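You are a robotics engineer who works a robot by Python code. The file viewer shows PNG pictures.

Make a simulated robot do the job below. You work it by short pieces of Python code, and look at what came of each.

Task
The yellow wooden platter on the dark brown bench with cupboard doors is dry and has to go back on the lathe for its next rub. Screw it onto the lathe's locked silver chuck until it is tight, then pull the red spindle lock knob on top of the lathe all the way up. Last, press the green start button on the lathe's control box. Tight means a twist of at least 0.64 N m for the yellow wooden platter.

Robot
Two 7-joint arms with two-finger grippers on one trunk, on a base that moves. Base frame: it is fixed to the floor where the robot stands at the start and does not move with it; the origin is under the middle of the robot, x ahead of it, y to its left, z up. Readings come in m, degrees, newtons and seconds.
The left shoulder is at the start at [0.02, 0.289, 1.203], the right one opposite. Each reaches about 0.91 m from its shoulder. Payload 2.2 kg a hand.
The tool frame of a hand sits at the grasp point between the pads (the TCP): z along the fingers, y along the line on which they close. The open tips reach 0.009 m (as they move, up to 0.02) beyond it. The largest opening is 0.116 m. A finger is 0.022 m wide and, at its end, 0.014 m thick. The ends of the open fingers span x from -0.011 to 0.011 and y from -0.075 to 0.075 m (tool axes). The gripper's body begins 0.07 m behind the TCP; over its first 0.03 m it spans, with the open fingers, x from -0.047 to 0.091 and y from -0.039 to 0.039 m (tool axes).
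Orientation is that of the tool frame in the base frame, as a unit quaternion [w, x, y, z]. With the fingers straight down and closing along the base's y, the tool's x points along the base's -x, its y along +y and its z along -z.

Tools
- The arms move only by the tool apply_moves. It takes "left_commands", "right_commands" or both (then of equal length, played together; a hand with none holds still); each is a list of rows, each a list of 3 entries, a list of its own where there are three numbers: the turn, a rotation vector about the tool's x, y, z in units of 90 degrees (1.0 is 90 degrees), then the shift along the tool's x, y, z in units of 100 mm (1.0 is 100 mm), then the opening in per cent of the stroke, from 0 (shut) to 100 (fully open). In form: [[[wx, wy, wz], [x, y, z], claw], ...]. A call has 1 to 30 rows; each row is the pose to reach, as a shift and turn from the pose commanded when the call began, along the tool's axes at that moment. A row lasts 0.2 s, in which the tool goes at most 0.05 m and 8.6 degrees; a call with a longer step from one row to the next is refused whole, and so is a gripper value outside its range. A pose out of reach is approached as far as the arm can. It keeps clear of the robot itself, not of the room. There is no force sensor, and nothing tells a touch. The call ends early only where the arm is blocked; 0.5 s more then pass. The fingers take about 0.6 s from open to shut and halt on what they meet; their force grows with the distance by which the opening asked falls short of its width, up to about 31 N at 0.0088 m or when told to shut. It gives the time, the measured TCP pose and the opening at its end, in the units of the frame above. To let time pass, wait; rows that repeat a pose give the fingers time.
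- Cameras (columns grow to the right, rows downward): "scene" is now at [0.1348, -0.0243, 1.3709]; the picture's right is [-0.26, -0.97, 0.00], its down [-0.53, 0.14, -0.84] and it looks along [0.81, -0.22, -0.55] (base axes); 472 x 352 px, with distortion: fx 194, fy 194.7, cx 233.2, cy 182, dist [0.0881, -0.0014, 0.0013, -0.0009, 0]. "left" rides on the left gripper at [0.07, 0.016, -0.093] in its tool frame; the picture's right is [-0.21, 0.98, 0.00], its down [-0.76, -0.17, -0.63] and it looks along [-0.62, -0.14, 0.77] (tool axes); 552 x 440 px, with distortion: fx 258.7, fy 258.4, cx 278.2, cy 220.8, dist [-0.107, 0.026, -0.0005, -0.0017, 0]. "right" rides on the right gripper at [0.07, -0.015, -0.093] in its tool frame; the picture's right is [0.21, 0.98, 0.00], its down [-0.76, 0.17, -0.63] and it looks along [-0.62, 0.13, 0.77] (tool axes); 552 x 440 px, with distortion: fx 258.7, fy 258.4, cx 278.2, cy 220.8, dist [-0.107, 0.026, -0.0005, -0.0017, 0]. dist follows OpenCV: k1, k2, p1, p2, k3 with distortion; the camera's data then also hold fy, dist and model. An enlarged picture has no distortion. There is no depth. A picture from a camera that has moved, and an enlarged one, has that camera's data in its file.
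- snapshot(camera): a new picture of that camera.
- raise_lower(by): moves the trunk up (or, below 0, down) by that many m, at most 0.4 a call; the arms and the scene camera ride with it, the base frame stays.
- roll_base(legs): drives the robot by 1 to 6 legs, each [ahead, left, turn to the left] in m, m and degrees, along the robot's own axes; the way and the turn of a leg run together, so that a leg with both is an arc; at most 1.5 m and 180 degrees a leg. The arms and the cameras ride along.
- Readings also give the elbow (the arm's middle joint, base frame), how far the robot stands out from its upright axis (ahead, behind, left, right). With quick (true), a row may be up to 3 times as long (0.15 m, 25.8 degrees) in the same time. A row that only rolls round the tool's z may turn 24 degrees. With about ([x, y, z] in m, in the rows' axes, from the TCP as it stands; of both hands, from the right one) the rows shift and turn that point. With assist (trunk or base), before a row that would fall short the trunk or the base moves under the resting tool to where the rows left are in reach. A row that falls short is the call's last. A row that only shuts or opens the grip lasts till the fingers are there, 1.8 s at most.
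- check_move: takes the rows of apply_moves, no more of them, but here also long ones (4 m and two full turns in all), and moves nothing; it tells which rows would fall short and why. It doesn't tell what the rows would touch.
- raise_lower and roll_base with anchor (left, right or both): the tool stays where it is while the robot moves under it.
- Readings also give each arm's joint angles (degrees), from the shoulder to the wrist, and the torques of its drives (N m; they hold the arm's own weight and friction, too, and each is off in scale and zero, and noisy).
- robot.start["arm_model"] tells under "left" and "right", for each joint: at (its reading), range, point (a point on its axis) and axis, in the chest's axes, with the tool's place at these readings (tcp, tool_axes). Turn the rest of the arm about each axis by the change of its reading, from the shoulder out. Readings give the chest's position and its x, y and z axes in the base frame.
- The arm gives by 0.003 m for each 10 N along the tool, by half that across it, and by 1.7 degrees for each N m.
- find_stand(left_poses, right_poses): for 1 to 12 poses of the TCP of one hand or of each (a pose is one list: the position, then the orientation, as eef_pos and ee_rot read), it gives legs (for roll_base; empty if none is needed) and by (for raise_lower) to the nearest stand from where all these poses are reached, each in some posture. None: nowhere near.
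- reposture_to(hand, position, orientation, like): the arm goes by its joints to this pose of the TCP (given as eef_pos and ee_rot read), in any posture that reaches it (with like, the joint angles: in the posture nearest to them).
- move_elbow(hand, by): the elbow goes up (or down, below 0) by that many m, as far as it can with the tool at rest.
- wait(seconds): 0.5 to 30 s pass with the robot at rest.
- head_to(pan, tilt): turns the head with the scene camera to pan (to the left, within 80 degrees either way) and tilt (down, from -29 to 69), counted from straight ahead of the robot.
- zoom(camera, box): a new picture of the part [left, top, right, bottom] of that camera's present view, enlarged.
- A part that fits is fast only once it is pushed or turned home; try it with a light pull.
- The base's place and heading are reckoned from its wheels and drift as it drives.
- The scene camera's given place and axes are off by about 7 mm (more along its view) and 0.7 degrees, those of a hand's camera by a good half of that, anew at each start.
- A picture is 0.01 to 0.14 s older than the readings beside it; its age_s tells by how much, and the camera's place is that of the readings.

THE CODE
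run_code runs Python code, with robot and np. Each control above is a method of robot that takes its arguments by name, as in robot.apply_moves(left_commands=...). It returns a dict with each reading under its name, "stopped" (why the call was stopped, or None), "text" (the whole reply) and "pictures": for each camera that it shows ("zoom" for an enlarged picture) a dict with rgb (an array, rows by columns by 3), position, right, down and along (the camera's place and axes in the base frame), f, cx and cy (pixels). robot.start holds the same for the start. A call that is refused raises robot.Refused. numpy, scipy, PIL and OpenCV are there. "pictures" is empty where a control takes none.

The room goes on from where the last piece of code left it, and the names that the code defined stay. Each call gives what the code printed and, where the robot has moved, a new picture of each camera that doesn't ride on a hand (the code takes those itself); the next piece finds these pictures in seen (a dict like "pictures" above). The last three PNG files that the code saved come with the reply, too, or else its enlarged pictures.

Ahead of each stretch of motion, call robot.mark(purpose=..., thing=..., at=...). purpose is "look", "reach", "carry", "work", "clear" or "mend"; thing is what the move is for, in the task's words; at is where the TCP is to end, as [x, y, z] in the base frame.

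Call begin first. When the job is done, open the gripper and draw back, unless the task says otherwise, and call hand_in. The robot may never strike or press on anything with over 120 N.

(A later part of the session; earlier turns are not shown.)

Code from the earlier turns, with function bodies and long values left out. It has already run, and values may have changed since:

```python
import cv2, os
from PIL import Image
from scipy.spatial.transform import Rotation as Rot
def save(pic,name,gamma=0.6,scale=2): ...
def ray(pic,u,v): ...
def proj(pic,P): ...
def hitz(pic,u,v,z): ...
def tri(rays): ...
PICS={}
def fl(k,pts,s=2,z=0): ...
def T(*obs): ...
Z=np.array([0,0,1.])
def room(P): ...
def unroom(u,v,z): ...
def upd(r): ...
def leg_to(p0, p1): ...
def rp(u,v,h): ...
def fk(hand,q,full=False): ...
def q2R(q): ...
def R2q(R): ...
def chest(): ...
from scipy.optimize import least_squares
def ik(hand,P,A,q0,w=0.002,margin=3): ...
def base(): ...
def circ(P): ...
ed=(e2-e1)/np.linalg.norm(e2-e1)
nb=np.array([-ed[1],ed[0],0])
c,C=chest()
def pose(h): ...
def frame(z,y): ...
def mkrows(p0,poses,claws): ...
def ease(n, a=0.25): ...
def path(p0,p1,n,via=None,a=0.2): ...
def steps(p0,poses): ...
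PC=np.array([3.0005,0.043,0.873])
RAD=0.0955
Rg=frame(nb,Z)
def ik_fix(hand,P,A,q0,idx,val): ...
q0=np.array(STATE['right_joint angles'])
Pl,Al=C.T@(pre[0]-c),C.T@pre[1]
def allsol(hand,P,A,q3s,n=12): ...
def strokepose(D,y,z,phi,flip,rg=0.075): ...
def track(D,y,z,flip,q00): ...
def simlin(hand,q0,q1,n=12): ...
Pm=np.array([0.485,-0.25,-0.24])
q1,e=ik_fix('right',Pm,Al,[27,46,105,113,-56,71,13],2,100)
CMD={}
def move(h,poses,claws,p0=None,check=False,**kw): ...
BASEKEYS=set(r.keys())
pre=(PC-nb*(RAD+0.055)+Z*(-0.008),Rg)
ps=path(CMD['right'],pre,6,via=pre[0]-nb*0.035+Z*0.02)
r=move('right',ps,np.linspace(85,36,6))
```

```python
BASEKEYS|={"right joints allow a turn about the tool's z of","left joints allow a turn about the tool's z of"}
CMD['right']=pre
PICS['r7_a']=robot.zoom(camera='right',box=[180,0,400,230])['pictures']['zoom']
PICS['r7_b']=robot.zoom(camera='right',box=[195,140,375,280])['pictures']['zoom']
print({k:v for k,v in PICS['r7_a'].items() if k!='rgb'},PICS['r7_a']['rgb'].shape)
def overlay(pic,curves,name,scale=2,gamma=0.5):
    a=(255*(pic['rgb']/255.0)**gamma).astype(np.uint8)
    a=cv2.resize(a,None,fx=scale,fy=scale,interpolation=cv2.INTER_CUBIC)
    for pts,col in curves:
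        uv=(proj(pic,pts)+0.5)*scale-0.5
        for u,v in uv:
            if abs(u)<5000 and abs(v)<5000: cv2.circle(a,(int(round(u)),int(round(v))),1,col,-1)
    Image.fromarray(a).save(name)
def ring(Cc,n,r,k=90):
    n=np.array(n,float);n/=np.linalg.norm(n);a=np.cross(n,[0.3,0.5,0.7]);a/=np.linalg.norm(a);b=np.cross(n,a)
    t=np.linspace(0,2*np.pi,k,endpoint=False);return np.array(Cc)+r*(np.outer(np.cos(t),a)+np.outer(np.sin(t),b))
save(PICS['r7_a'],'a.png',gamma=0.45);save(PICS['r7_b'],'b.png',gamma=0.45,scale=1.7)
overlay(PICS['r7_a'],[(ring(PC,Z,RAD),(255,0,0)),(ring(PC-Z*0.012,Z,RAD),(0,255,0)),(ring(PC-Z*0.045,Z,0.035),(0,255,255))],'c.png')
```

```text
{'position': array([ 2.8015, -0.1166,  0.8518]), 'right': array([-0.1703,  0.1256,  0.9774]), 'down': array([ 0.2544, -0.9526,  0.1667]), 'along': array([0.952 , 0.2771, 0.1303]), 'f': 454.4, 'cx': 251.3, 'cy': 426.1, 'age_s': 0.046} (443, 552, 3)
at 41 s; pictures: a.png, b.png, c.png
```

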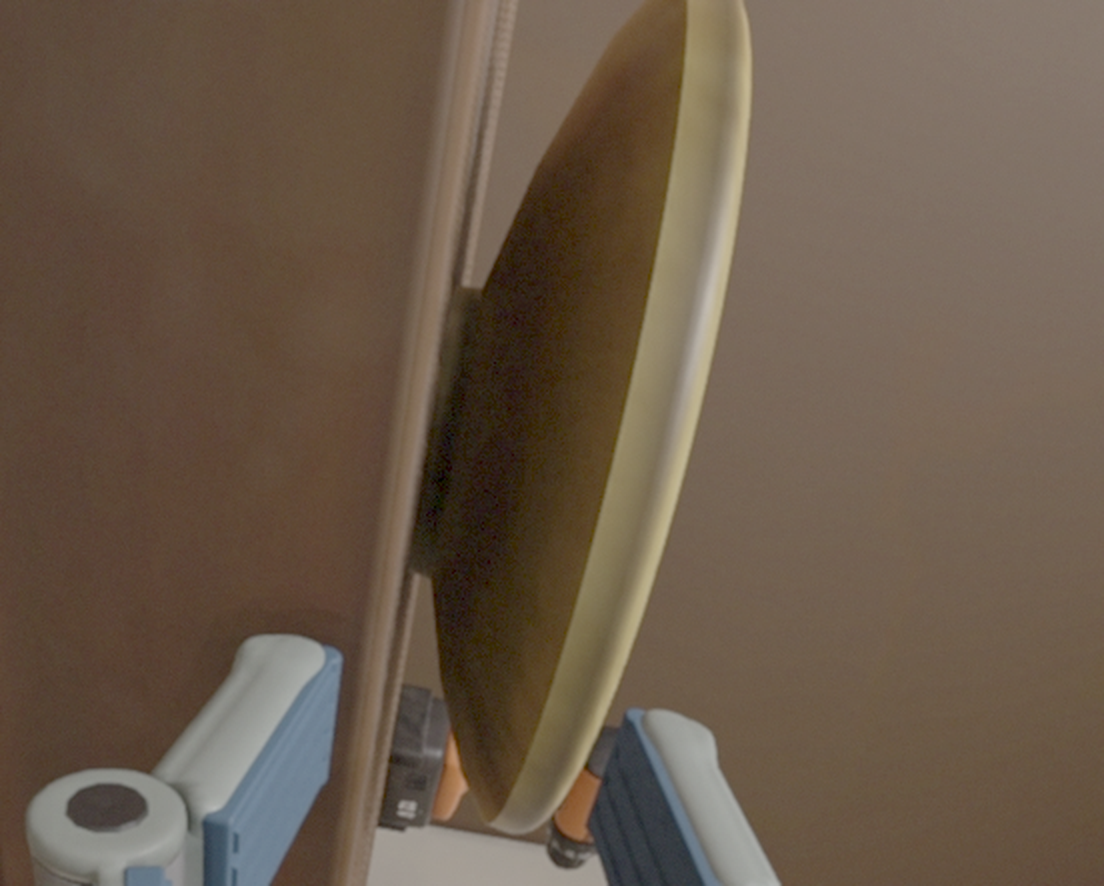

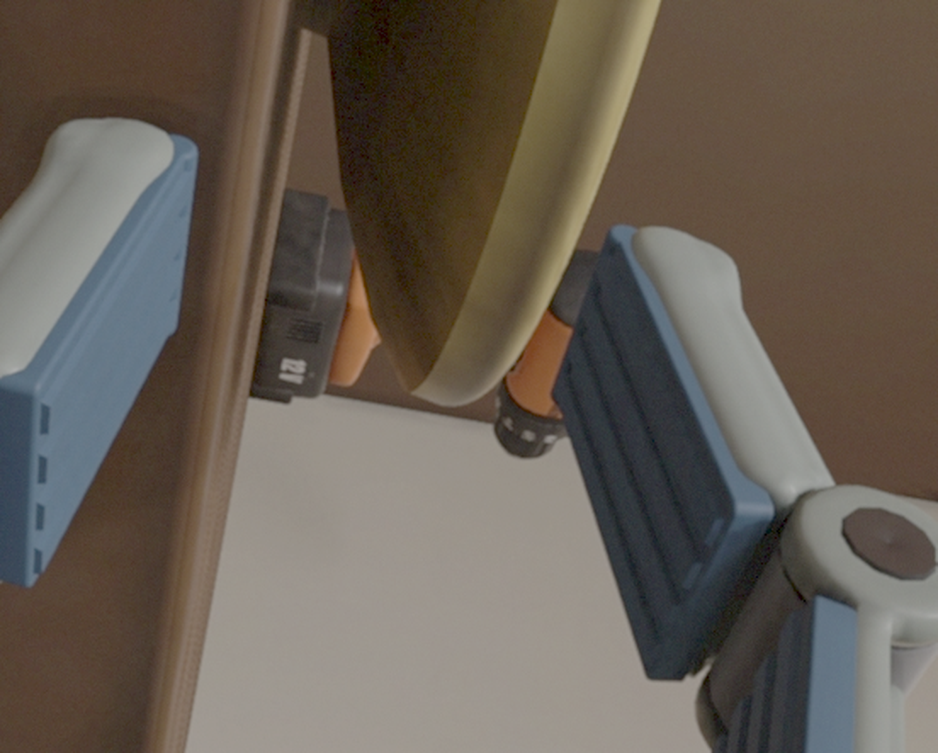

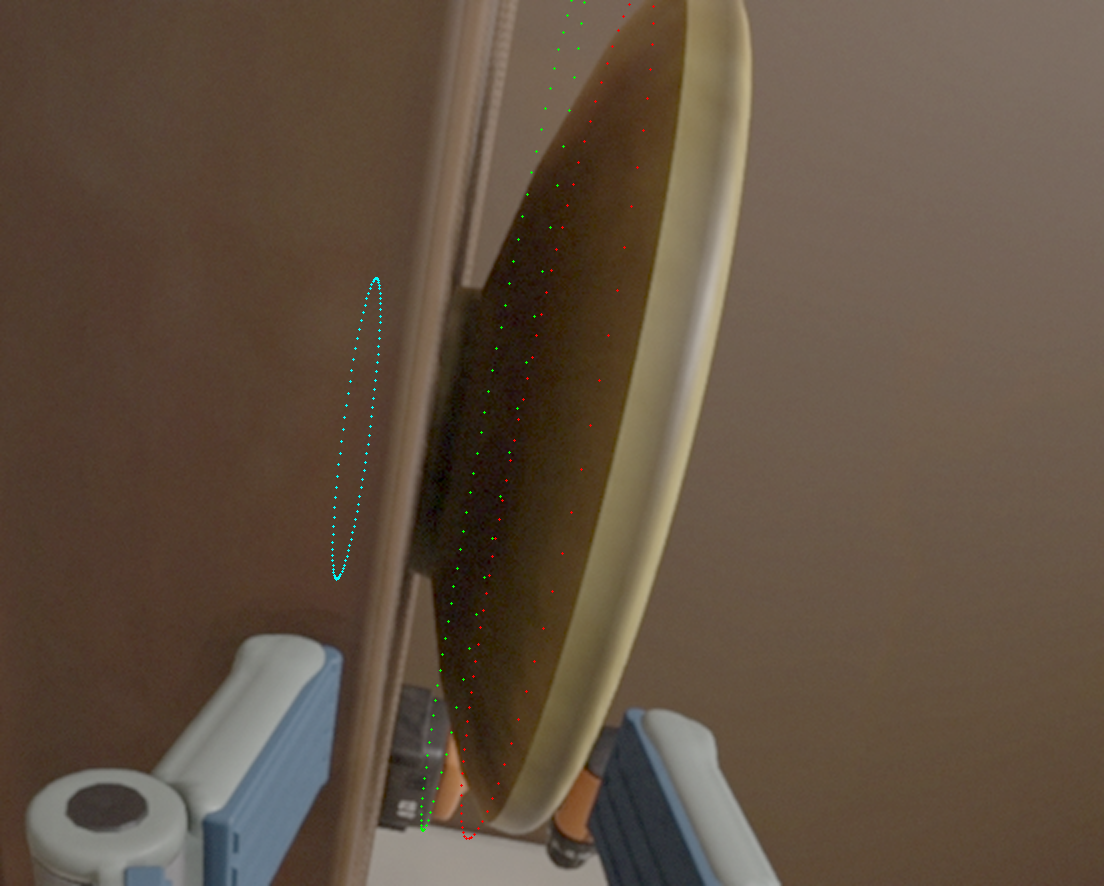

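```python
P7,R7=pose('right')
pic=PICS['r7']
camP0=R7.T@(pic['position']-P7);camR0=R7.T@np.c_[pic['right'],pic['down'],pic['along']];print(camP0,camR0)
def toolpic(pic,dp=np.zeros(3),dr=np.zeros(3)):
    Rr=Rot.from_rotvec(dr).as_matrix()@camR0;q=dict(pic);q.update(position=camP0+dp,right=Rr[:,0],down=Rr[:,1],along=Rr[:,2]);return q
def px(u,v,s): return (u+0.5)/s-0.5,(v+0.5)/s-0.5
g=0.0409/2
obs=[((1,-g,0),(194,143)),((-1,-g,0),(178,332)),((1,-g,1),(36,385)),((-1,-g,1),(33,584)),((1,g,0),(613,228)),((-1,g,0),(553,395)),((1,g,1),(738,503)),((-1,g,1),(647,676))]
def f(x):
    tp=toolpic(PICS['r7_b'],x[:3],x[3:6]);res=[]
    for (sx,y,k),(u,v) in obs:
        res+=list((proj(tp,[sx*x[8],y,x[6+k]])[0]-px(u,v,1.7))/1.5)
    return np.r_[res,x[:3]/0.004,x[3:6]/np.radians(0.4),(x[8]-0.0105)/0.001]
s=least_squares(f,[0,0,0,0,0,0,0.015,-0.02,0.011],x_scale=0.001);print(s.x,s.fun.round(1))
print(np.sqrt(np.diag(np.linalg.inv(s.jac.T@s.jac))))
CAL=s.x[:6].copy()
a=PICS['r6']['rgb'];save(a[130:300,40:220],'a.png',scale=5,gamma=0.5);save(a[180:330,340:480],'b.png',scale=5,gamma=0.5);save(a[0:200,130:260],'c.png',scale=4,gamma=0.5)
```

```text
[ 0.0714 -0.0147 -0.0924] [[ 0.2143 -0.7557 -0.6188]
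 [ 0.9768  0.1654  0.1361]
 [-0.0005 -0.6336  0.7737]]
[-0.0178  0.0076 -0.      0.0214  0.0932  0.0096  0.0144 -0.0254  0.0085] [ -9.4  -1.7 -10.1  -8.2   9.1   0.4   5.2   5.3   8.    0.5  11.4  -2.4
  -9.8  -1.6  -4.5   4.9  -4.4   1.9  -0.    3.1  13.3   1.4  -2. ]
[0.0005 0.0004 0.004  0.003  0.0053 0.0035 0.0041 0.004  0.0001]
at 41 s; pictures: a.png, b.png, c.png
```

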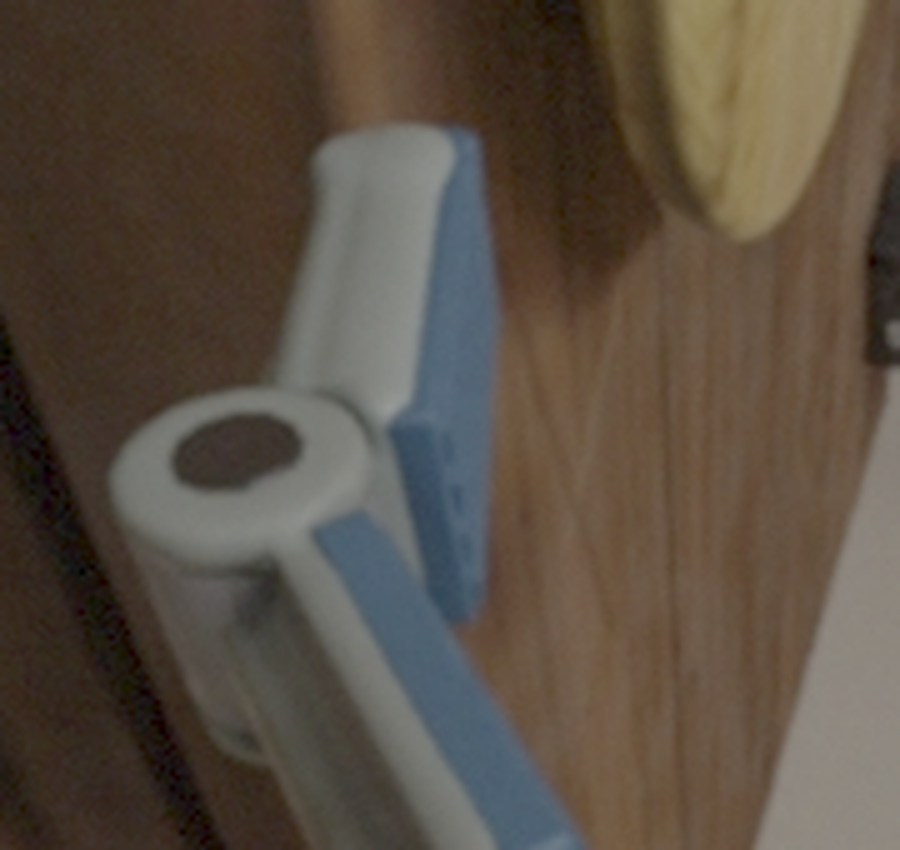

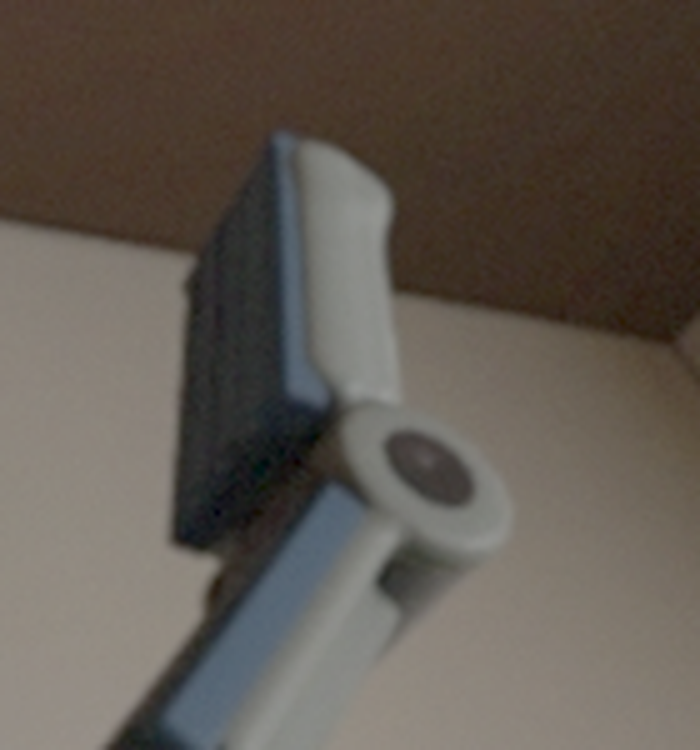

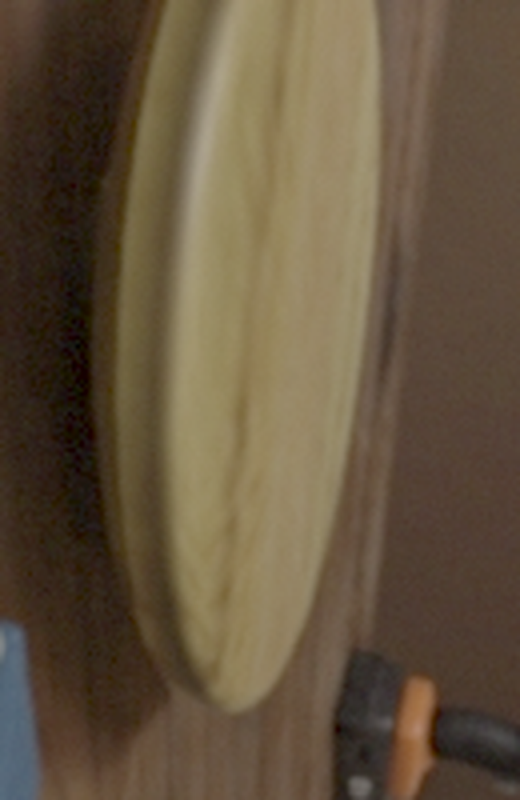

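```python
def f(x):
    tp=toolpic(PICS['r7_b'],x[:3],x[3:6]);res=[]
    for (sx,y,k),(u,v) in obs:
        res+=list((proj(tp,[sx*x[8+k],np.sign(y)*x[10+k],x[6+k]])[0]-px(u,v,1.7))/1.5)
    return np.r_[res,x[:3]/0.004,x[3:6]/np.radians(0.4)]
s=least_squares(f,[0,0,0,0,0,0,0.015,-0.02,0.011,0.011,g,g],x_scale=0.001);print(s.x,s.fun.round(1))
print(np.sqrt(np.diag(np.linalg.inv(s.jac.T@s.jac))))
# platter: rim lower edge circle + far top edge
low7=[(686,2),(680,100),(660,240),(637,340),(612,470),(575,640),(530,770),(497,822)]
top7=[(749,50),(735,250),(700,420),(650,610),(600,740),(550,815)]
low6=[(163,2),(128,160),(115,300),(121,470),(150,610)]
top6=[(376,10),(379,160),(368,330),(335,540),(280,680),(235,713)]
def raddist(pic,uv,Cc,z):
    return np.linalg.norm((hitz(pic,*uv,z)-Cc)[:2])
def pixdist(pic,uv,curve):
    q=proj(pic,curve);a=q;b=np.roll(q,-1,0);d=b-a;t=np.clip(((np.array(uv)-a)*d).sum(1)/(d*d).sum(1),0,1)
    e=np.array(uv)-(a+d*t[:,None]);i=np.argmin((e*e).sum(1));return (d[i,0]*e[i,1]-d[i,1]*e[i,0])/np.linalg.norm(d[i])
def f2(x):
    cl=ring([x[0],x[1],x[2]],Z,x[4],240);ct=ring([x[0],x[1],x[3]],Z,x[4]-0.002,240);res=[]
    res+=[pixdist(PICS['r7_a'],px(u,v,2),cl) for u,v in low7]+[pixdist(PICS['r7_a'],px(u,v,2),ct) for u,v in top7]
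    res+=[2*pixdist(PICS['r6'],np.array(px(u,v,4))+[130,0],cl) for u,v in low6]+[2*pixdist(PICS['r6'],np.array(px(u,v,4))+[130,0],ct) for u,v in top6]
    return res
s2=least_squares(f2,[3.0,0.043,0.878,0.89,0.095],x_scale=0.001);print(s2.x,s2.fun.round(1))
Cf=np.array([s2.x[0],s2.x[1],0])
def profile(pic,u,v,s):
    o,d=ray(pic,*px(u,v,s));t=((Cf-o)[:2]@d[:2])/(d[:2]@d[:2]);P=o+t*d;return np.linalg.norm((P-Cf)[:2]),P[2]
for uv in [(465,288),(482,288),(412,572),(430,574),(540,165),(610,42),(440,680),(468,785),(497,822)]: print(uv,np.round(profile(PICS['r7_a'],*uv,2),4))
```

```text
[ 0.0006  0.0039  0.      0.0023 -0.0039  0.0009  0.0201 -0.018   0.0108
  0.0104  0.0204  0.0262] [ 0.9  0.7 -1.2 -0.7  0.8 -0.1 -0.8  0.3 -0.1 -0.7 -0.   0.7 -0.8 -0.3
  1.1  0.2  0.1  1.   0.   0.3 -0.6  0.1]
[0.004  0.0008 0.004  0.0035 0.0066 0.0037 0.0076 0.0058 0.0006 0.0006
 0.0011 0.0015]
[2.9944 0.0429 0.8776 0.8898 0.0938] [ 1.3  0.6 -0.1  1.8  0.1 -3.4 -2.3  0.8  2.6 -0.5 -0.6 -1.9 -0.8  2.8
  2.   2.8  1.9 -1.4 -6.4  0.2  0.   0.9  2.3 -1.1  2.8]
(465, 288) [0.033  0.8488]
(482, 288) [0.0338 0.8526]
(412, 572) [0.0326 0.8473]
(430, 574) [0.0321 0.8519]
(540, 165) [0.0586 0.8603]
(610, 42) [0.0803 0.8689]
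(440, 680) [0.0582 0.8591]
(468, 785) [0.0836 0.8707]
(497, 822) [0.0917 0.8795]
at 41 s; pictures: none, as the robot has not moved
```

```python
CAL=s.x[:6].copy();CAL[0]=0
def calpic(pic,P,R,cal=None):
    cal=CAL if cal is None else cal
    Rr=R@Rot.from_rotvec(cal[3:]).as_matrix()@camR0;q=dict(pic);q.update(position=P+R@(camP0+cal[:3]),right=Rr[:,0],down=Rr[:,1],along=Rr[:,2]);return q
def hitplane(pic,u,v,P0,n):
    o,d=ray(pic,u,v);return o+d*((np.array(P0)-o)@n)/(d@n)
tp=toolpic(PICS['r7_a'],CAL[:3],CAL[3:])
for nme,uv in dict(tipin=(340,655),tipmid=(290,636),tipout=(245,645),b1=(232,680),b2=(155,772),knuckle=(107,806),kn_out=(28,820),utip=(633,712),uout=(715,738),u2=(778,880)).items():
    print(nme,hitplane(tp,*px(*uv,2),[0.011,0,0],np.array([1.,0,0])))
w=calpic(PICS['r7_a'],P7,R7)
# bench: far edge silhouette and near edge
for uv in [(515,0),(480,250),(415,600),(372,880)]:
    print('far edge',hitplane(w,*px(*uv,2),PC+nb*0.59,nb))
for uv in [(450,10),(410,300),(365,650),(335,880)]:
    print('near edge low',hitplane(w,*px(*uv,2),PC-nb*0.114,nb))
P6,R6=np.array([2.8925,-0.1068,0.9638]),q2R([0.213,0.213,0.673,0.675])
w6=calpic(PICS['r6'],P6,R6)
for uv in [(150,10),(165,150),(180,255)]:
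    E=hitz(w6,*px(*uv,1.7),0.848);print('edge',(Cf-E)@nb)
```

```text
tipin [ 0.011  -0.0203  0.0183]
tipmid [ 0.011  -0.0274  0.0208]
tipout [ 0.011  -0.0323  0.0161]
b1 [ 0.011  -0.0319  0.0069]
b2 [ 0.011  -0.035  -0.0139]
knuckle [ 0.011  -0.0377 -0.0206]
kn_out [ 0.011  -0.0436 -0.0246]
utip [0.011  0.0207 0.0184]
uout [0.011  0.0323 0.0156]
u2 [ 0.011   0.0344 -0.0139]
far edge [3.2383 0.5974 0.8456]
far edge [3.355  0.5149 0.8501]
far edge [3.5934 0.3466 0.8439]
far edge [3.8936 0.1346 0.8468]
near edge low [ 2.8719 -0.0057  0.8475]
near edge low [ 2.8941 -0.0214  0.8473]
near edge low [ 2.934  -0.0496  0.8474]
near edge low [ 2.9743 -0.078   0.8473]
edge 0.09780700090324718
edge 0.10304774230405582
edge 0.10572093521794815
at 41 s; pictures: none, as the robot has not moved
```

```python
zt=0.891;zb=0.8475
for k,sc,pts,eds in [('s5_pl',2,[(186,315),(268,188),(450,141),(640,182),(764,335),(720,445),(490,515),(310,470)],[(250,700),(940,588)]),
  ('r5_pl',1.7,[(178,345),(290,571),(530,654),(720,581),(772,420),(690,232),(430,118),(270,165)],[(445,0),(936,145)]),
  ('l5_pl',1.7,[(179,315),(300,540),(580,645),(740,583),(784,440),(690,260),(400,129),(250,180)],[(0,90),(680,0)])]:
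    cc,rr=circ([hitz(PICS[k],u/sc,v/sc,zt) for u,v in pts])
    print(k,cc,rr,[round(float((cc-hitz(PICS[k],u/sc,v/sc,zb)[:2])@nb[:2]),4) for u,v in eds])
W7=calpic(PICS['r7_a'],P7,R7);W6=calpic(PICS['r6'],P6,R6)
def f2(x):
    cl=ring([x[0],x[1],x[2]],Z,x[4],240);ct=ring([x[0],x[1],x[3]],Z,x[4]-x[5],240);res=[]
    res+=[pixdist(W7,px(u,v,2),cl) for u,v in low7]+[pixdist(W7,px(u,v,2),ct) for u,v in top7]
    res+=[pixdist(W6,np.array(px(u,v,4))+[130,0],cl) for u,v in low6]+[pixdist(W6,np.array(px(u,v,4))+[130,0],ct) for u,v in top6]
    return res+[(x[4]-0.093)/0.001,(x[5]-0.002)/0.001]
s2=least_squares(f2,[3.0,0.043,0.878,0.89,0.095,0.002],x_scale=0.001);print(s2.x,s2.fun.round(1))
Cf=np.array([s2.x[0],s2.x[1],0])
for uv in [(465,288),(482,288),(412,572),(430,574),(540,165),(610,42),(440,680),(468,785),(497,822)]: print(uv,np.round(profile(W7,*uv,2),4))
print(R7.T@(Cf+Z*0.88-P7))
```

```text
s5_pl [2.9806 0.03  ] 0.09220847490280093 [0.1066, 0.1066]
r5_pl [2.9928 0.0347] 0.09351723217375119 [0.1094, 0.105]
l5_pl [2.988  0.0444] 0.09312771348208762 [0.1094, 0.1029]
[2.9982 0.0442 0.882  0.8948 0.0931 0.0028] [-0.   0.6  0.3  2.3  0.6 -2.8 -2.  -0.4  0.7 -0.   0.2 -1.1 -0.3  1.3
  1.6  1.5  0.9 -0.9 -3.6  1.2  0.4  0.5  0.8 -1.2  1.4  0.1  0.8]
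(465, 288) [0.0339 0.852 ]
(482, 288) [0.0347 0.8559]
(412, 572) [0.0327 0.8505]
(430, 574) [0.0322 0.8552]
(540, 165) [0.0598 0.8637]
(610, 42) [0.0819 0.8724]
(440, 680) [0.0587 0.8625]
(468, 785) [0.0845 0.8743]
(497, 822) [0.0927 0.8832]
[0.0032 0.015  0.1522]
at 41 s; pictures: none, as the robot has not moved
```

```python
PC=Cf+Z*0.8815
pit=np.radians(6);zg=nb*np.cos(pit)-Z*np.sin(pit);Rg=frame(zg,Z)
Pg=PC-nb*0.072-zg*0.020
CMD['right']=(P7,R7)
p1=(Pg-nb*0.024,Rg)
r=move('right',path(CMD['right'],p1,4,via=p1[0]-nb*0.015),[34,32,31,31])
def grab(name,h='right',box=None):
    pic=(robot.zoom(camera=h,box=box)['pictures']['zoom'] if box else robot.snapshot(camera=h)['pictures'][h])
    if h!='scene': pic['pose']=pose(h)
    PICS[name]=pic;return pic
grab('r8',box=[170,60,410,280]);save(PICS['r8'],'a.png',gamma=0.45)
```

```text
t 43.0 stopped None {} | pos [ 2.9218 -0.0624  0.8736] err [-0.0095 -0.012  -0.01  ] rot err [-2.36  1.29 -0.34] gap 0.0387 
 q [42.4, 46.4, 95.5, 113.3, -37.2, 72.5, 10.7] tau [33.11, 2.05, 23.06, 4.14, -6.05, -0.33, -0.06] elbow [2.9807, -0.497, 1.0054]
at 43 s; pictures: scene, a.png
```

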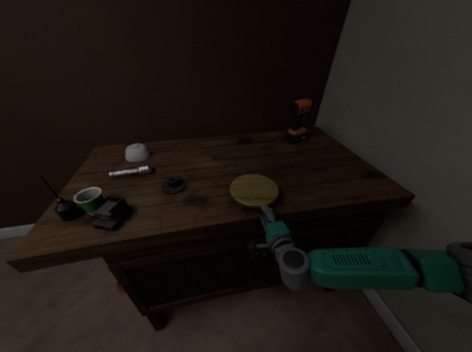

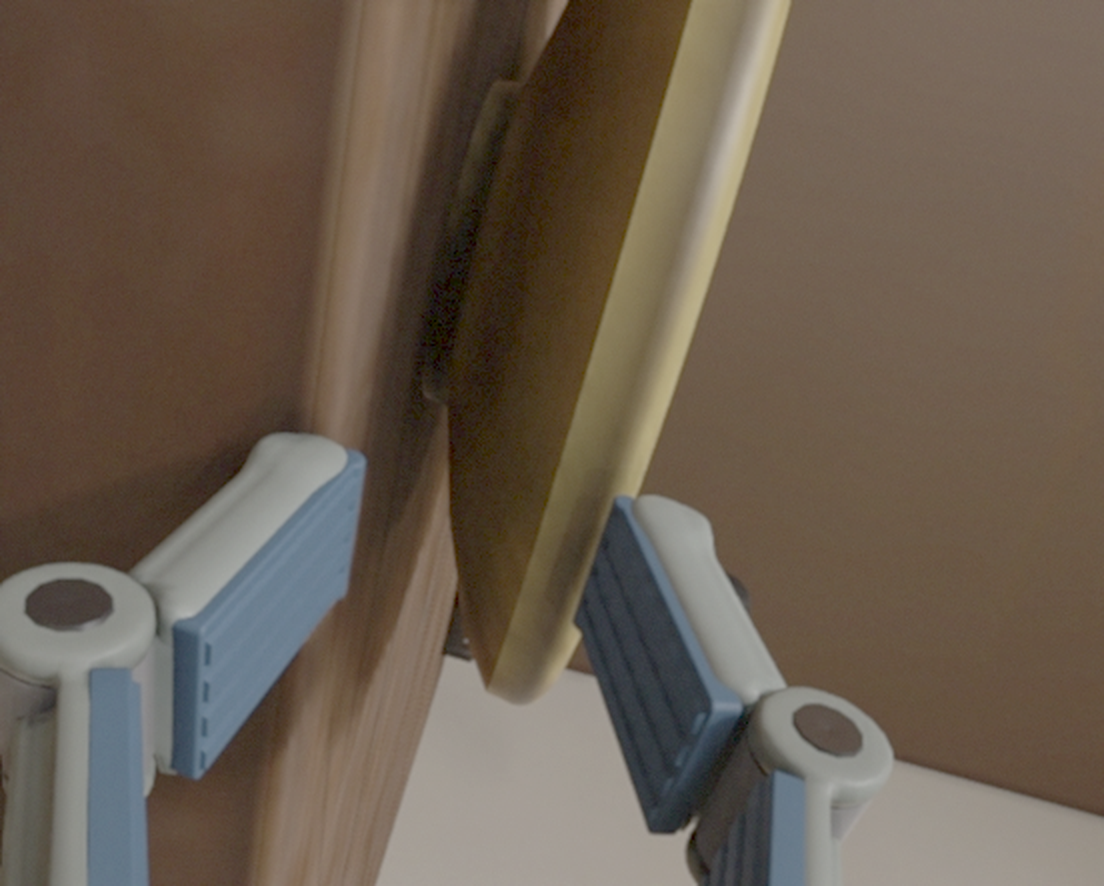

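```python
P8,R8=pose('right')
pit=np.radians(10);zg=nb*np.cos(pit)-Z*np.sin(pit);Rg=frame(zg,Z)
Atip=Cf+Z*0.883-nb*0.071
Pg=Atip-zg*0.020
p2=(Pg-nb*0.043,Rg)
print(P8,p2[0])
robot.mark(purpose="mend",thing="yellow wooden platter",at=[float(x) for x in p2[0]])
pb=(P8-nb*0.005+Z*0.002,p1[1])
ps=[pb,(P8-nb*0.006+Z*0.005,p1[1])]+path((P8-nb*0.006+Z*0.005,p1[1]),p2,3)
r=move('right',ps,30)
grab('r9',box=[170,60,410,280]);save(PICS['r9'],'a.png',gamma=0.45)
```

```text
[ 2.9218 -0.0624  0.8736] [ 2.921  -0.065   0.8865]
t 44.3 stopped None {} | pos [ 2.9211 -0.0623  0.8866] err [0.0001 0.0027 0.0001] rot err [ 0.36 -0.07 -0.14] gap 0.0336 
 q [43.6, 47.3, 95.8, 116.0, -34.4, 73.4, 9.3] tau [14.21, 4.67, 8.56, 6.13, -1.15, 0.04, -0.15] elbow [2.9888, -0.4995, 1.0102]
at 44 s; pictures: scene, a.png
```

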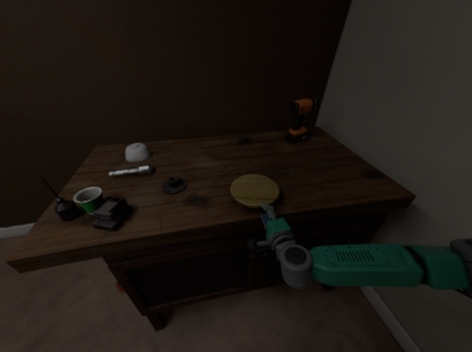

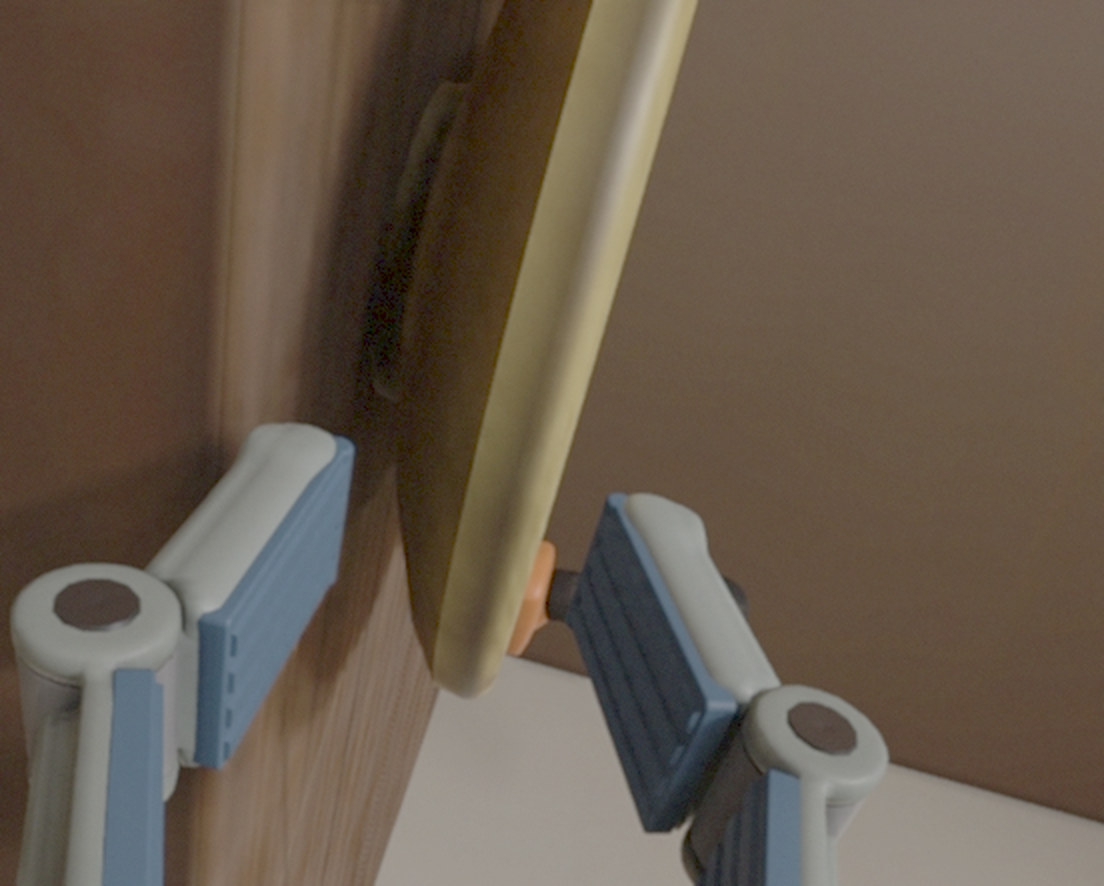

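```python
P9,R9=PICS['r9']['pose']
W9=calpic(PICS['r9'],P9,R9)
overlay(W9,[(ring(Cf+Z*0.882,Z,0.0931,200),(255,0,0)),(ring(Cf+Z*0.8948,Z,0.0903,200),(0,255,0)),(ring(Cf+Z*0.849,Z,0.033),(0,255,255)),
 (np.array([Cf-nb*0.111+Z*0.849+ed*t for t in np.linspace(-.1,.1,80)]),(255,0,255))],'a.png')
tp=toolpic(PICS['r9'],CAL[:3],CAL[3:])
for nme,uv in dict(tipin=(352,445),tipmid=(295,424),tipout=(252,432),b2=(148,568),knuckle=(97,604),kn_out=(12,620),utip=(612,496),ubase=(715,708),lbase=(218,622)).items():
    t_=hitplane(tp,*px(*uv,2),[0.011,0,0],np.array([1.,0,0]));w_=P9+R9@t_
    print(nme,t_,'r',round((Cf-w_)@nb,4),'z',round(w_[2],4))
```

```text
tipin [ 0.011  -0.0169  0.0184] r 0.1162 z 0.8669
tipmid [ 0.011  -0.0243  0.0209] r 0.115 z 0.8591
tipout [ 0.011  -0.0289  0.0168] r 0.1198 z 0.8553
b2 [ 0.011  -0.0329 -0.0136] r 0.1504 z 0.8564
knuckle [ 0.011  -0.0357 -0.0203] r 0.1574 z 0.8549
kn_out [ 0.011  -0.0416 -0.0243] r 0.1624 z 0.8497
utip [0.011  0.0168 0.0183] r 0.1106 z 0.9001
ubase [ 0.011   0.0241 -0.0203] r 0.1474 z 0.9138
lbase [ 0.011  -0.0248 -0.0199] r 0.1553 z 0.8655
at 44 s; pictures: a.png
```

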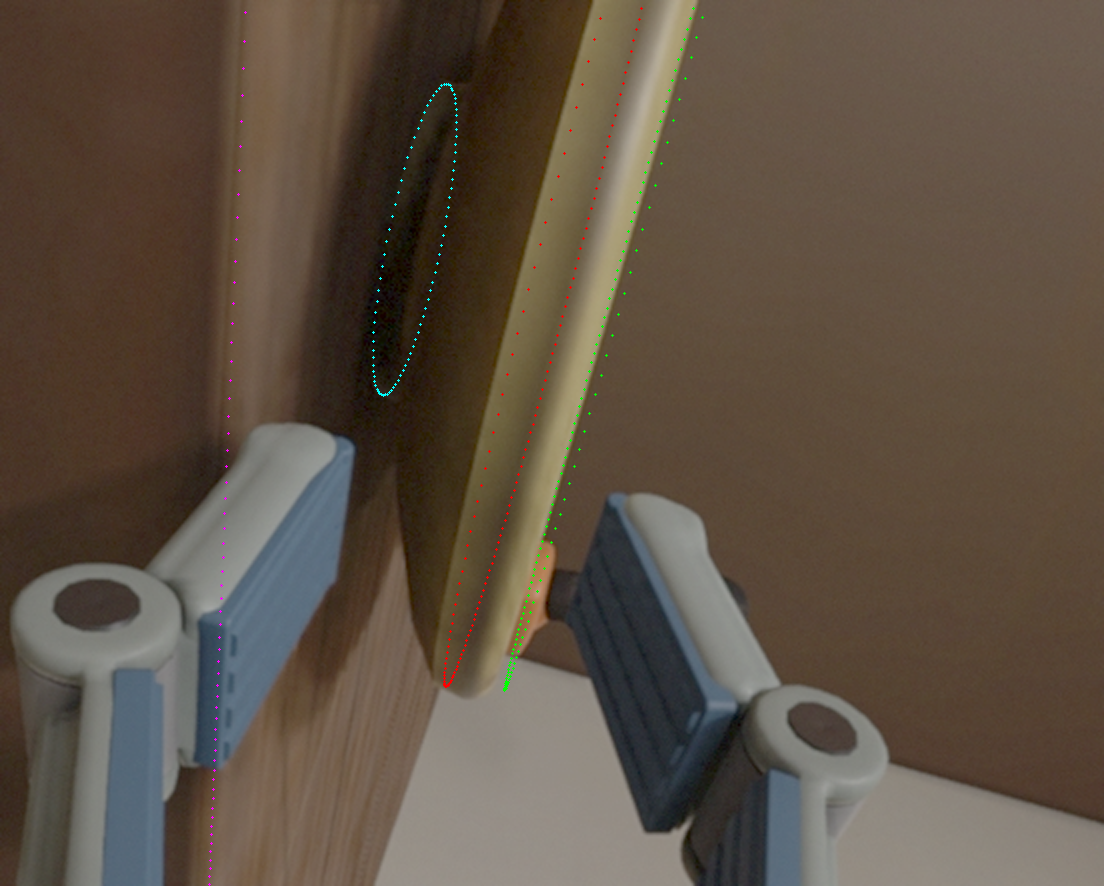

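```python
pg=(p2[0]+nb*0.041-Z*0.0005,Rg)
robot.mark(purpose="reach",thing="yellow wooden platter",at=[float(x) for x in pg[0]])
ps=path(p2,pg,5,a=0.3)
r=move('right',ps+[pg,pg],[30]*6+[0])
grab('r10',box=[150,0,420,280]);save(PICS['r10'],'a.png',gamma=0.45)
```

```text
t 46.5 stopped None {} | pos [ 2.9445 -0.0281  0.8854] err [-0.0002  0.0034 -0.0006] rot err [0.06 0.04 0.02] gap 0.0261 
 q [46.1, 45.3, 97.4, 109.5, -31.7, 68.3, 9.5] tau [17.14, 4.67, 9.88, 5.37, -1.43, 0.29, -0.13] elbow [2.9866, -0.481, 1.0136]
at 46 s; pictures: scene, a.png
```

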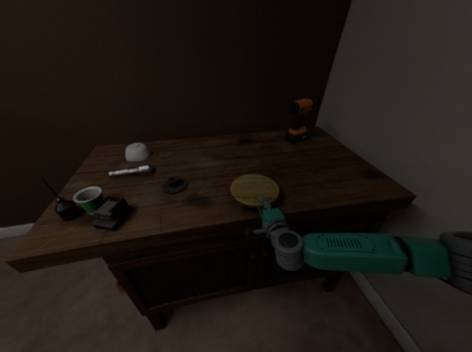

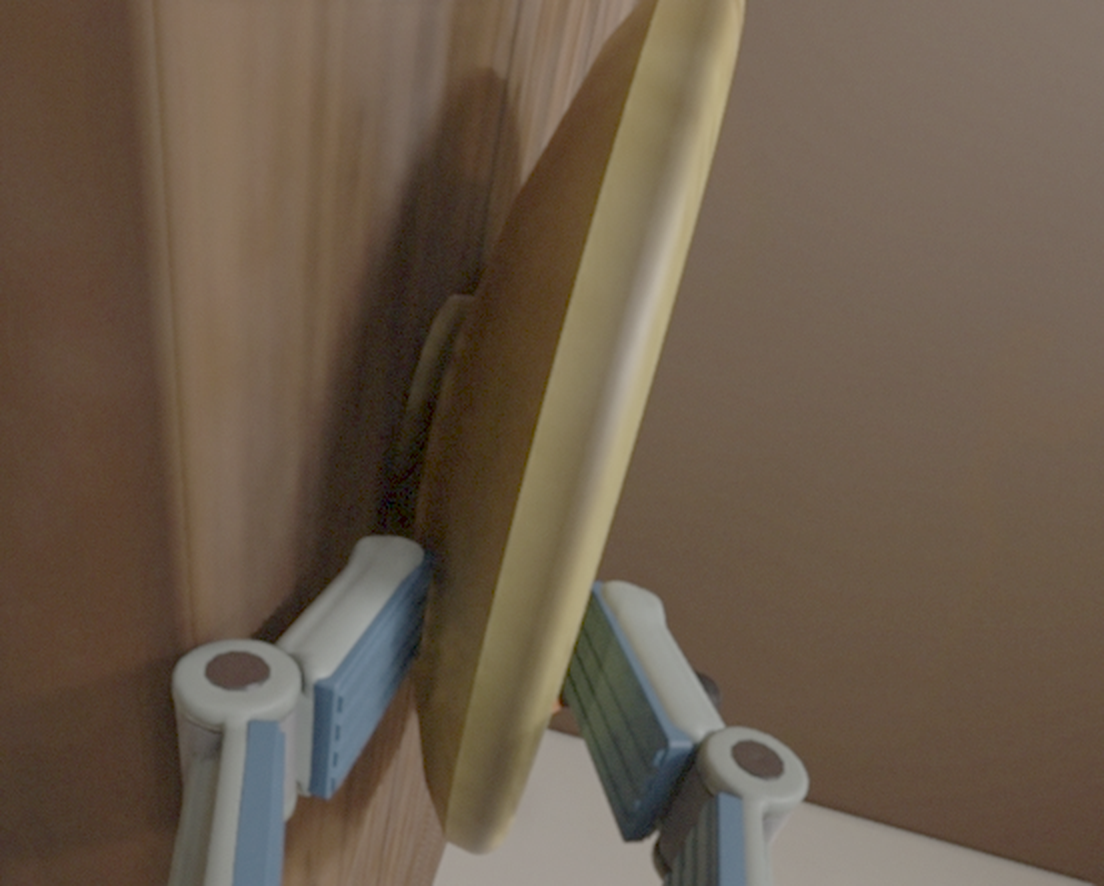

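```python
pl=(pg[0]+Z*0.03,Rg)
robot.mark(purpose="carry",thing="yellow wooden platter",at=[0.60,-0.28,1.01])
r=move('right',path(pg,pl,5,a=0.35),0)
grab('r11',box=[150,0,420,280]);save(PICS['r11'],'a.png',gamma=0.45)
```

```text
t 47.9 stopped None {} | pos [ 2.9438 -0.0284  0.9142] err [-0.0009  0.0031 -0.0018] rot err [-0.06 -0.03 -0.22] gap 0.0256 
 q [48.7, 46.5, 97.8, 113.5, -27.7, 70.3, 6.2] tau [19.94, 3.35, 12.67, 6.5, -3.04, 0.35, -0.05] elbow [2.9954, -0.4769, 1.0284]
at 48 s; pictures: scene, a.png
```

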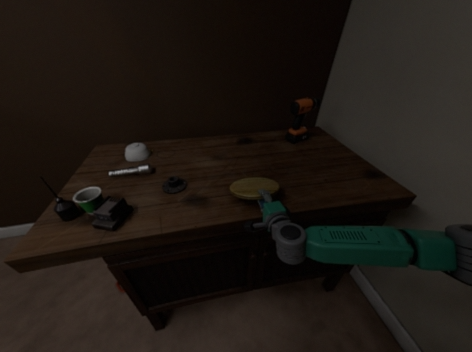

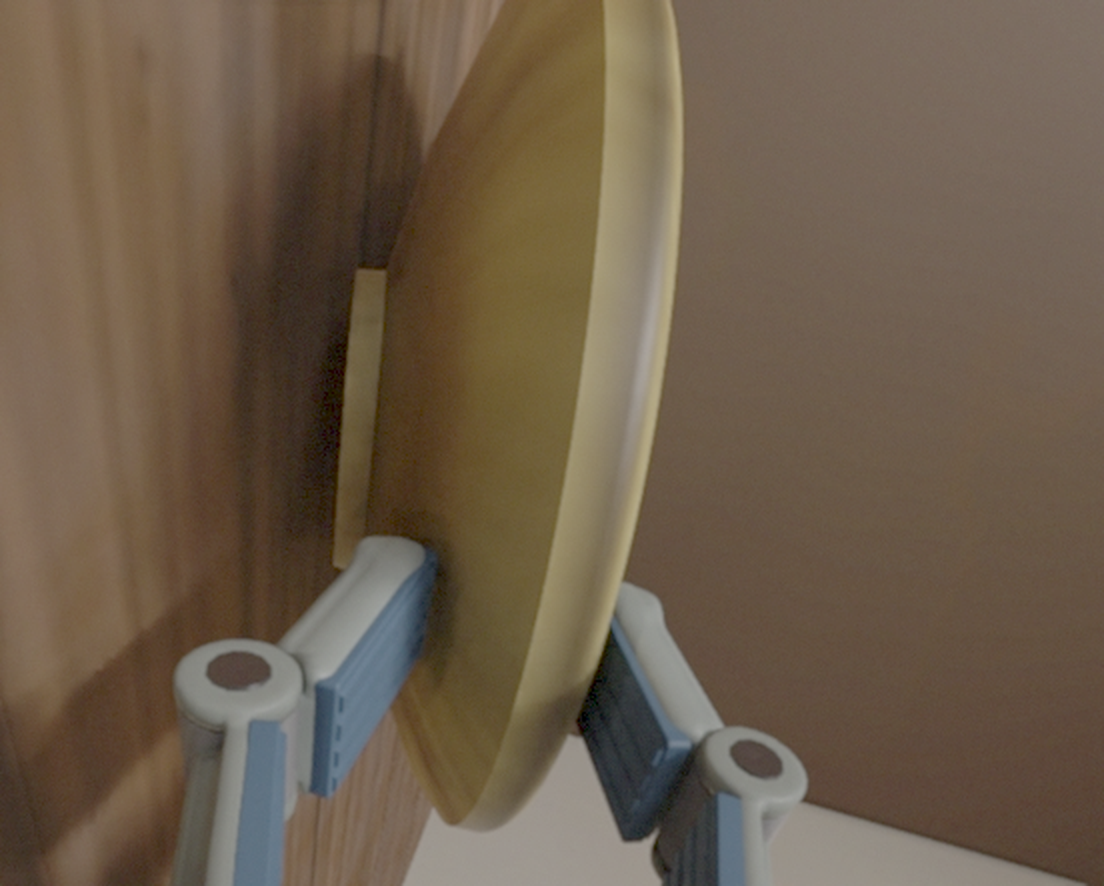

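```python
RL=0.0931;RT=0.0905;HT=0.0125;RF=0.033;HF=-0.0335;HF1=-0.0265
def plpose(x): 
    n=np.array([x[3],1,x[4]]);return np.array(x[:3]),n/np.linalg.norm(n)
def sil(pic,Cc,n,r):
    # two silhouette points of a cylinder of radius r about (Cc,n)
    w=pic['position']-Cc;w=w-n*(w@n);d=np.linalg.norm(w);w/=d;t=np.cross(n,w);ca=r/d;sa=np.sqrt(1-ca*ca)
    return Cc+r*(ca*w+sa*t),Cc+r*(ca*w-sa*t)
def linedist(pic,uv,A,B):
    a,b=proj(pic,[A,B]);d=(b-a)/np.linalg.norm(b-a);e=np.array(uv)-a;return d[0]*e[1]-d[1]*e[0]
def fitpl(pic,low,top,fb,fs,x0,s=2):
    def f(x):
        Cc,n=plpose(x);res=[]
        cl=ring(Cc,n,RL,240);ct=ring(Cc+n*HT,n,RT,240);cf=ring(Cc+n*HF,n,RF,120)
        res+=[pixdist(pic,px(u,v,s),cl) for u,v in low]+[0.5*pixdist(pic,px(u,v,s),ct) for u,v in top]+[0.5*pixdist(pic,px(u,v,s),cf) for u,v in fb]
        S=sil(pic,Cc+n*HF,n,RF)
        for u,v in fs: res.append(min((linedist(pic,px(u,v,s),p,p+n*0.007) for p in S),key=abs))
        return res
    return least_squares(f,x0,x_scale=[.001,.001,.001,.01,.01])
def drawpl(pic,Cc,n,name,extra=[],scale=2):
    overlay(pic,[(ring(Cc,n,RL,200),(255,0,0)),(ring(Cc+n*HT,n,RT,200),(0,255,0)),(ring(Cc+n*HF,n,RF),(0,255,255)),(ring(Cc+n*HF1,n,RF),(255,0,255))]+extra,name,scale)
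tp=toolpic(PICS['r11'],CAL[:3],CAL[3:])
s3=fitpl(tp,[(605,10),(602,150),(590,300),(571,450),(542,600),(505,750),(470,815)],[(675,30),(682,180),(668,350),(640,510),(610,630),(545,770)],[(357,270),(345,410),(334,562)],[(372,268),(340,568)],[0,0,0.09,0,0.05])
print(s3.x,s3.fun.round(1));Cc,n=plpose(s3.x);drawpl(tp,Cc,n,'a.png')
P,R=PICS['r11']['pose'];print('tilt in tool',np.degrees(np.arctan(s3.x[3:5])),'world n',R@n,'lowest foot z',(P+(R@ring(Cc+n*HF,n,RF).T).T)[:,2].min(),'lowest rim',(P+(R@ring(Cc,n,RL).T).T)[:,2].min())
rr=ring(Cc+n*HT,n,RT,720);print('rim top nearest the hand',rr[np.argmin(rr[:,2])])
for nme,uv in dict(ltip=(436,555),lbase=(330,686),ubase=(672,742)).items(): print(nme,hitplane(tp,*px(*uv,2),[0.011,0,0],np.array([1.,0,0])))
```

```text
[ 0.0039  0.0023  0.0852  0.0308 -0.0094] [ 4.7  4.1 -1.3 -4.7 -4.4 -2.3  3.   5.4  5.8  2.6  1.4  1.4  6.1  8.6
  4.5  6.1 -0.2 -0.1]
tilt in tool [ 1.764  -0.5387] world n [0.0698 0.1527 0.9858] lowest foot z 0.8630388751199114 lowest rim 0.8859758289282131
rim top nearest the hand [ 0.0043  0.0139 -0.0055]
ltip [ 0.011  -0.0131  0.0175]
lbase [ 0.011  -0.0226 -0.0198]
ubase [ 0.011   0.0216 -0.0195]
at 48 s; pictures: a.png
```

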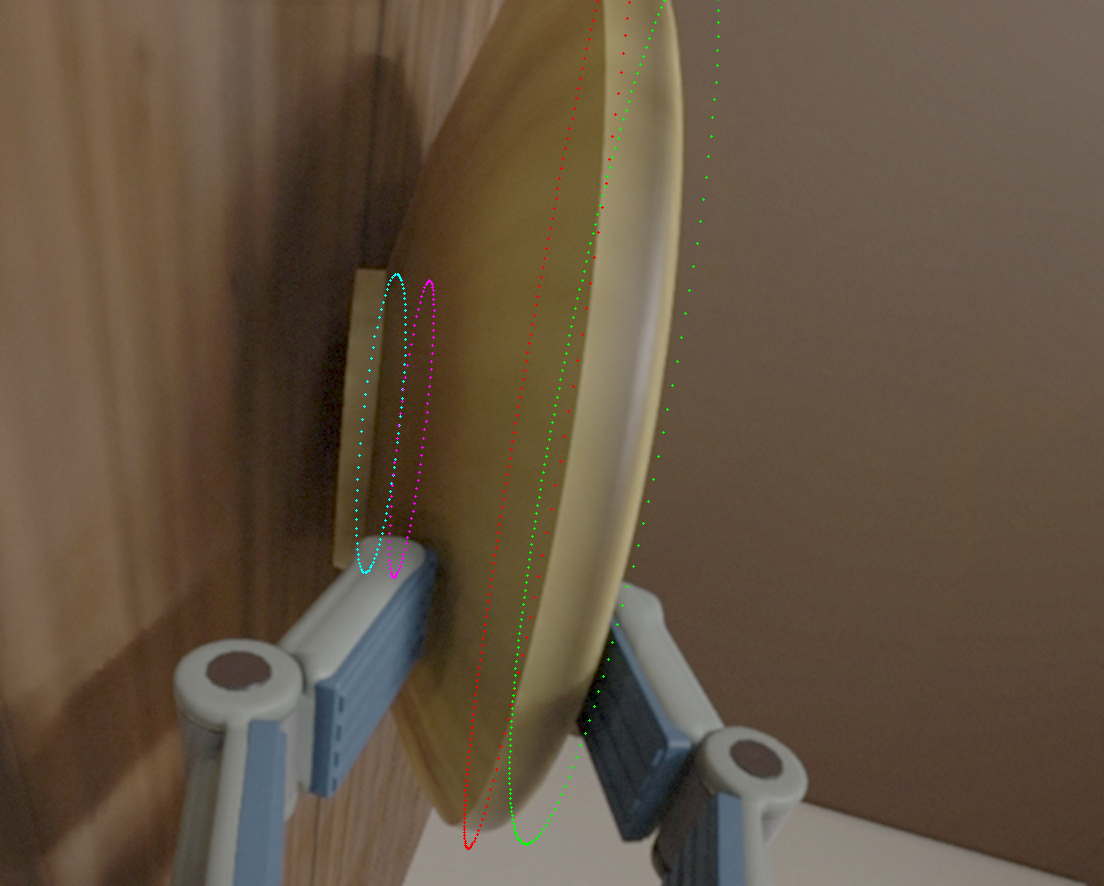

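```python
def arc(pic,Cc,n,r,ext=15,k=200):
    w=pic['position']-Cc;w=w-n*(w@n);d=np.linalg.norm(w);w/=d;t=np.cross(n,w);a0=np.arccos(min(1,r/d))+np.radians(ext)
    a=np.linspace(-a0,a0,k);return Cc+r*(np.outer(np.cos(a),w)+np.outer(np.sin(a),t))
def arcdist(pic,uvs,curve):
    q=proj(pic,curve);a=q[:-1];d=q[1:]-a;out=[]
    for uv in uvs:
        t=np.clip(((np.array(uv)-a)*d).sum(1)/(d*d).sum(1),0,1);e=np.array(uv)-(a+d*t[:,None]);i=np.argmin((e*e).sum(1))
        out.append(np.sign(d[i,0]*e[i,1]-d[i,1]*e[i,0])*np.linalg.norm(e[i]))
    return out
def fitpl(pic,low,top,fb,fs,x0,s=2):
    pp=lambda L:[px(u,v,s) for u,v in L]
    def f(x):
        Cc,n=plpose(x)
        res=arcdist(pic,pp(low),arc(pic,Cc,n,RL))+[0.5*e for e in arcdist(pic,pp(top),arc(pic,Cc+n*HT,n,RT))+arcdist(pic,pp(fb),arc(pic,Cc+n*HF,n,RF))]
        S=sil(pic,Cc+n*HF,n,RF)
        for u,v in fs: res.append(min((linedist(pic,px(u,v,s),p,p+n*0.007) for p in S),key=abs))
        return res
    return least_squares(f,x0,x_scale=[.001,.001,.001,.01,.01])
s3=fitpl(tp,[(605,10),(602,150),(590,300),(571,450),(542,600),(505,750),(470,815)],[(675,30),(682,180),(668,350),(640,510),(610,630),(545,770)],[(357,270),(345,410),(334,562)],[(372,268),(340,568)],[0.003,-0.005,0.087,0,0.12])
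print(s3.x,s3.fun.round(1));Cc,n=plpose(s3.x);drawpl(tp,Cc,n,'a.png')
P,R=PICS['r11']['pose'];print('tilt in tool',np.degrees(np.arctan(s3.x[3:5])),'world n',R@n,'lowest foot z',(P+(R@ring(Cc+n*HF,n,RF).T).T)[:,2].min(),'lowest rim',(P+(R@ring(Cc,n,RL).T).T)[:,2].min())
rr=ring(Cc+n*HT,n,RT,720);print('rim top nearest the hand',rr[np.argmin(rr[:,2])])
```

```text
[ 0.0014 -0.0076  0.0945  0.0101  0.1238] [-0.3  0.4  0.  -0.5  0.3 -1.   0.3  0.6  0.3 -0.   0.1  0.1  2.4  0.4
 -1.4  0.1 -1.7  2.5]
tilt in tool [0.5796 7.0557] world n [0.1615 0.2457 0.9558] lowest foot z 0.8485463043959722 lowest rim 0.8628962168851466
rim top nearest the hand [0.0017 0.0159 0.0062]
at 48 s; pictures: a.png
```

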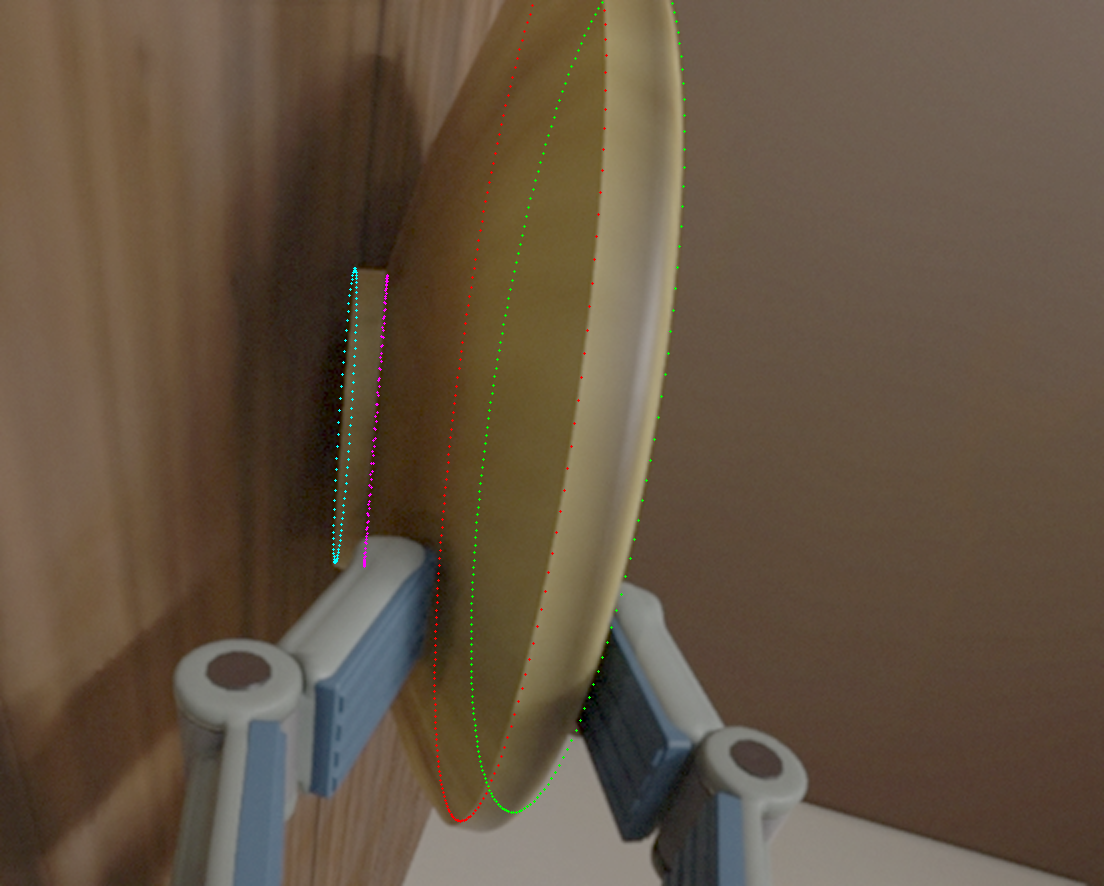

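```python
print('centre now from edge',(P+R@Cc-(Cf-nb*0.111))@nb)
pd=(pg[0]-nb*0.066+Z*0.000,Rg)
robot.mark(purpose="mend",thing="yellow wooden platter",at=[float(x) for x in pd[0]])
r=move('right',path(pl,pd,10,via=pg[0]-nb*0.02+Z*0.004,a=0.3),0)
grab('r12',box=[150,0,420,280]);save(PICS['r12'],'a.png',gamma=0.45)
```

```text
centre now from edge 0.11203587526133814
t 50.4 stopped None {} | pos [ 2.9071 -0.0837  0.8861] err [0.0005 0.0017 0.0001] rot err [-0.06 -0.03 -0.22] gap 0.0223 
 q [42.4, 48.8, 94.4, 119.9, -35.7, 76.2, 9.0] tau [14.51, 4.88, 8.74, 7.28, -1.94, 0.21, -0.05] elbow [2.9855, -0.5104, 1.0111]
at 50 s; pictures: scene, a.png
```

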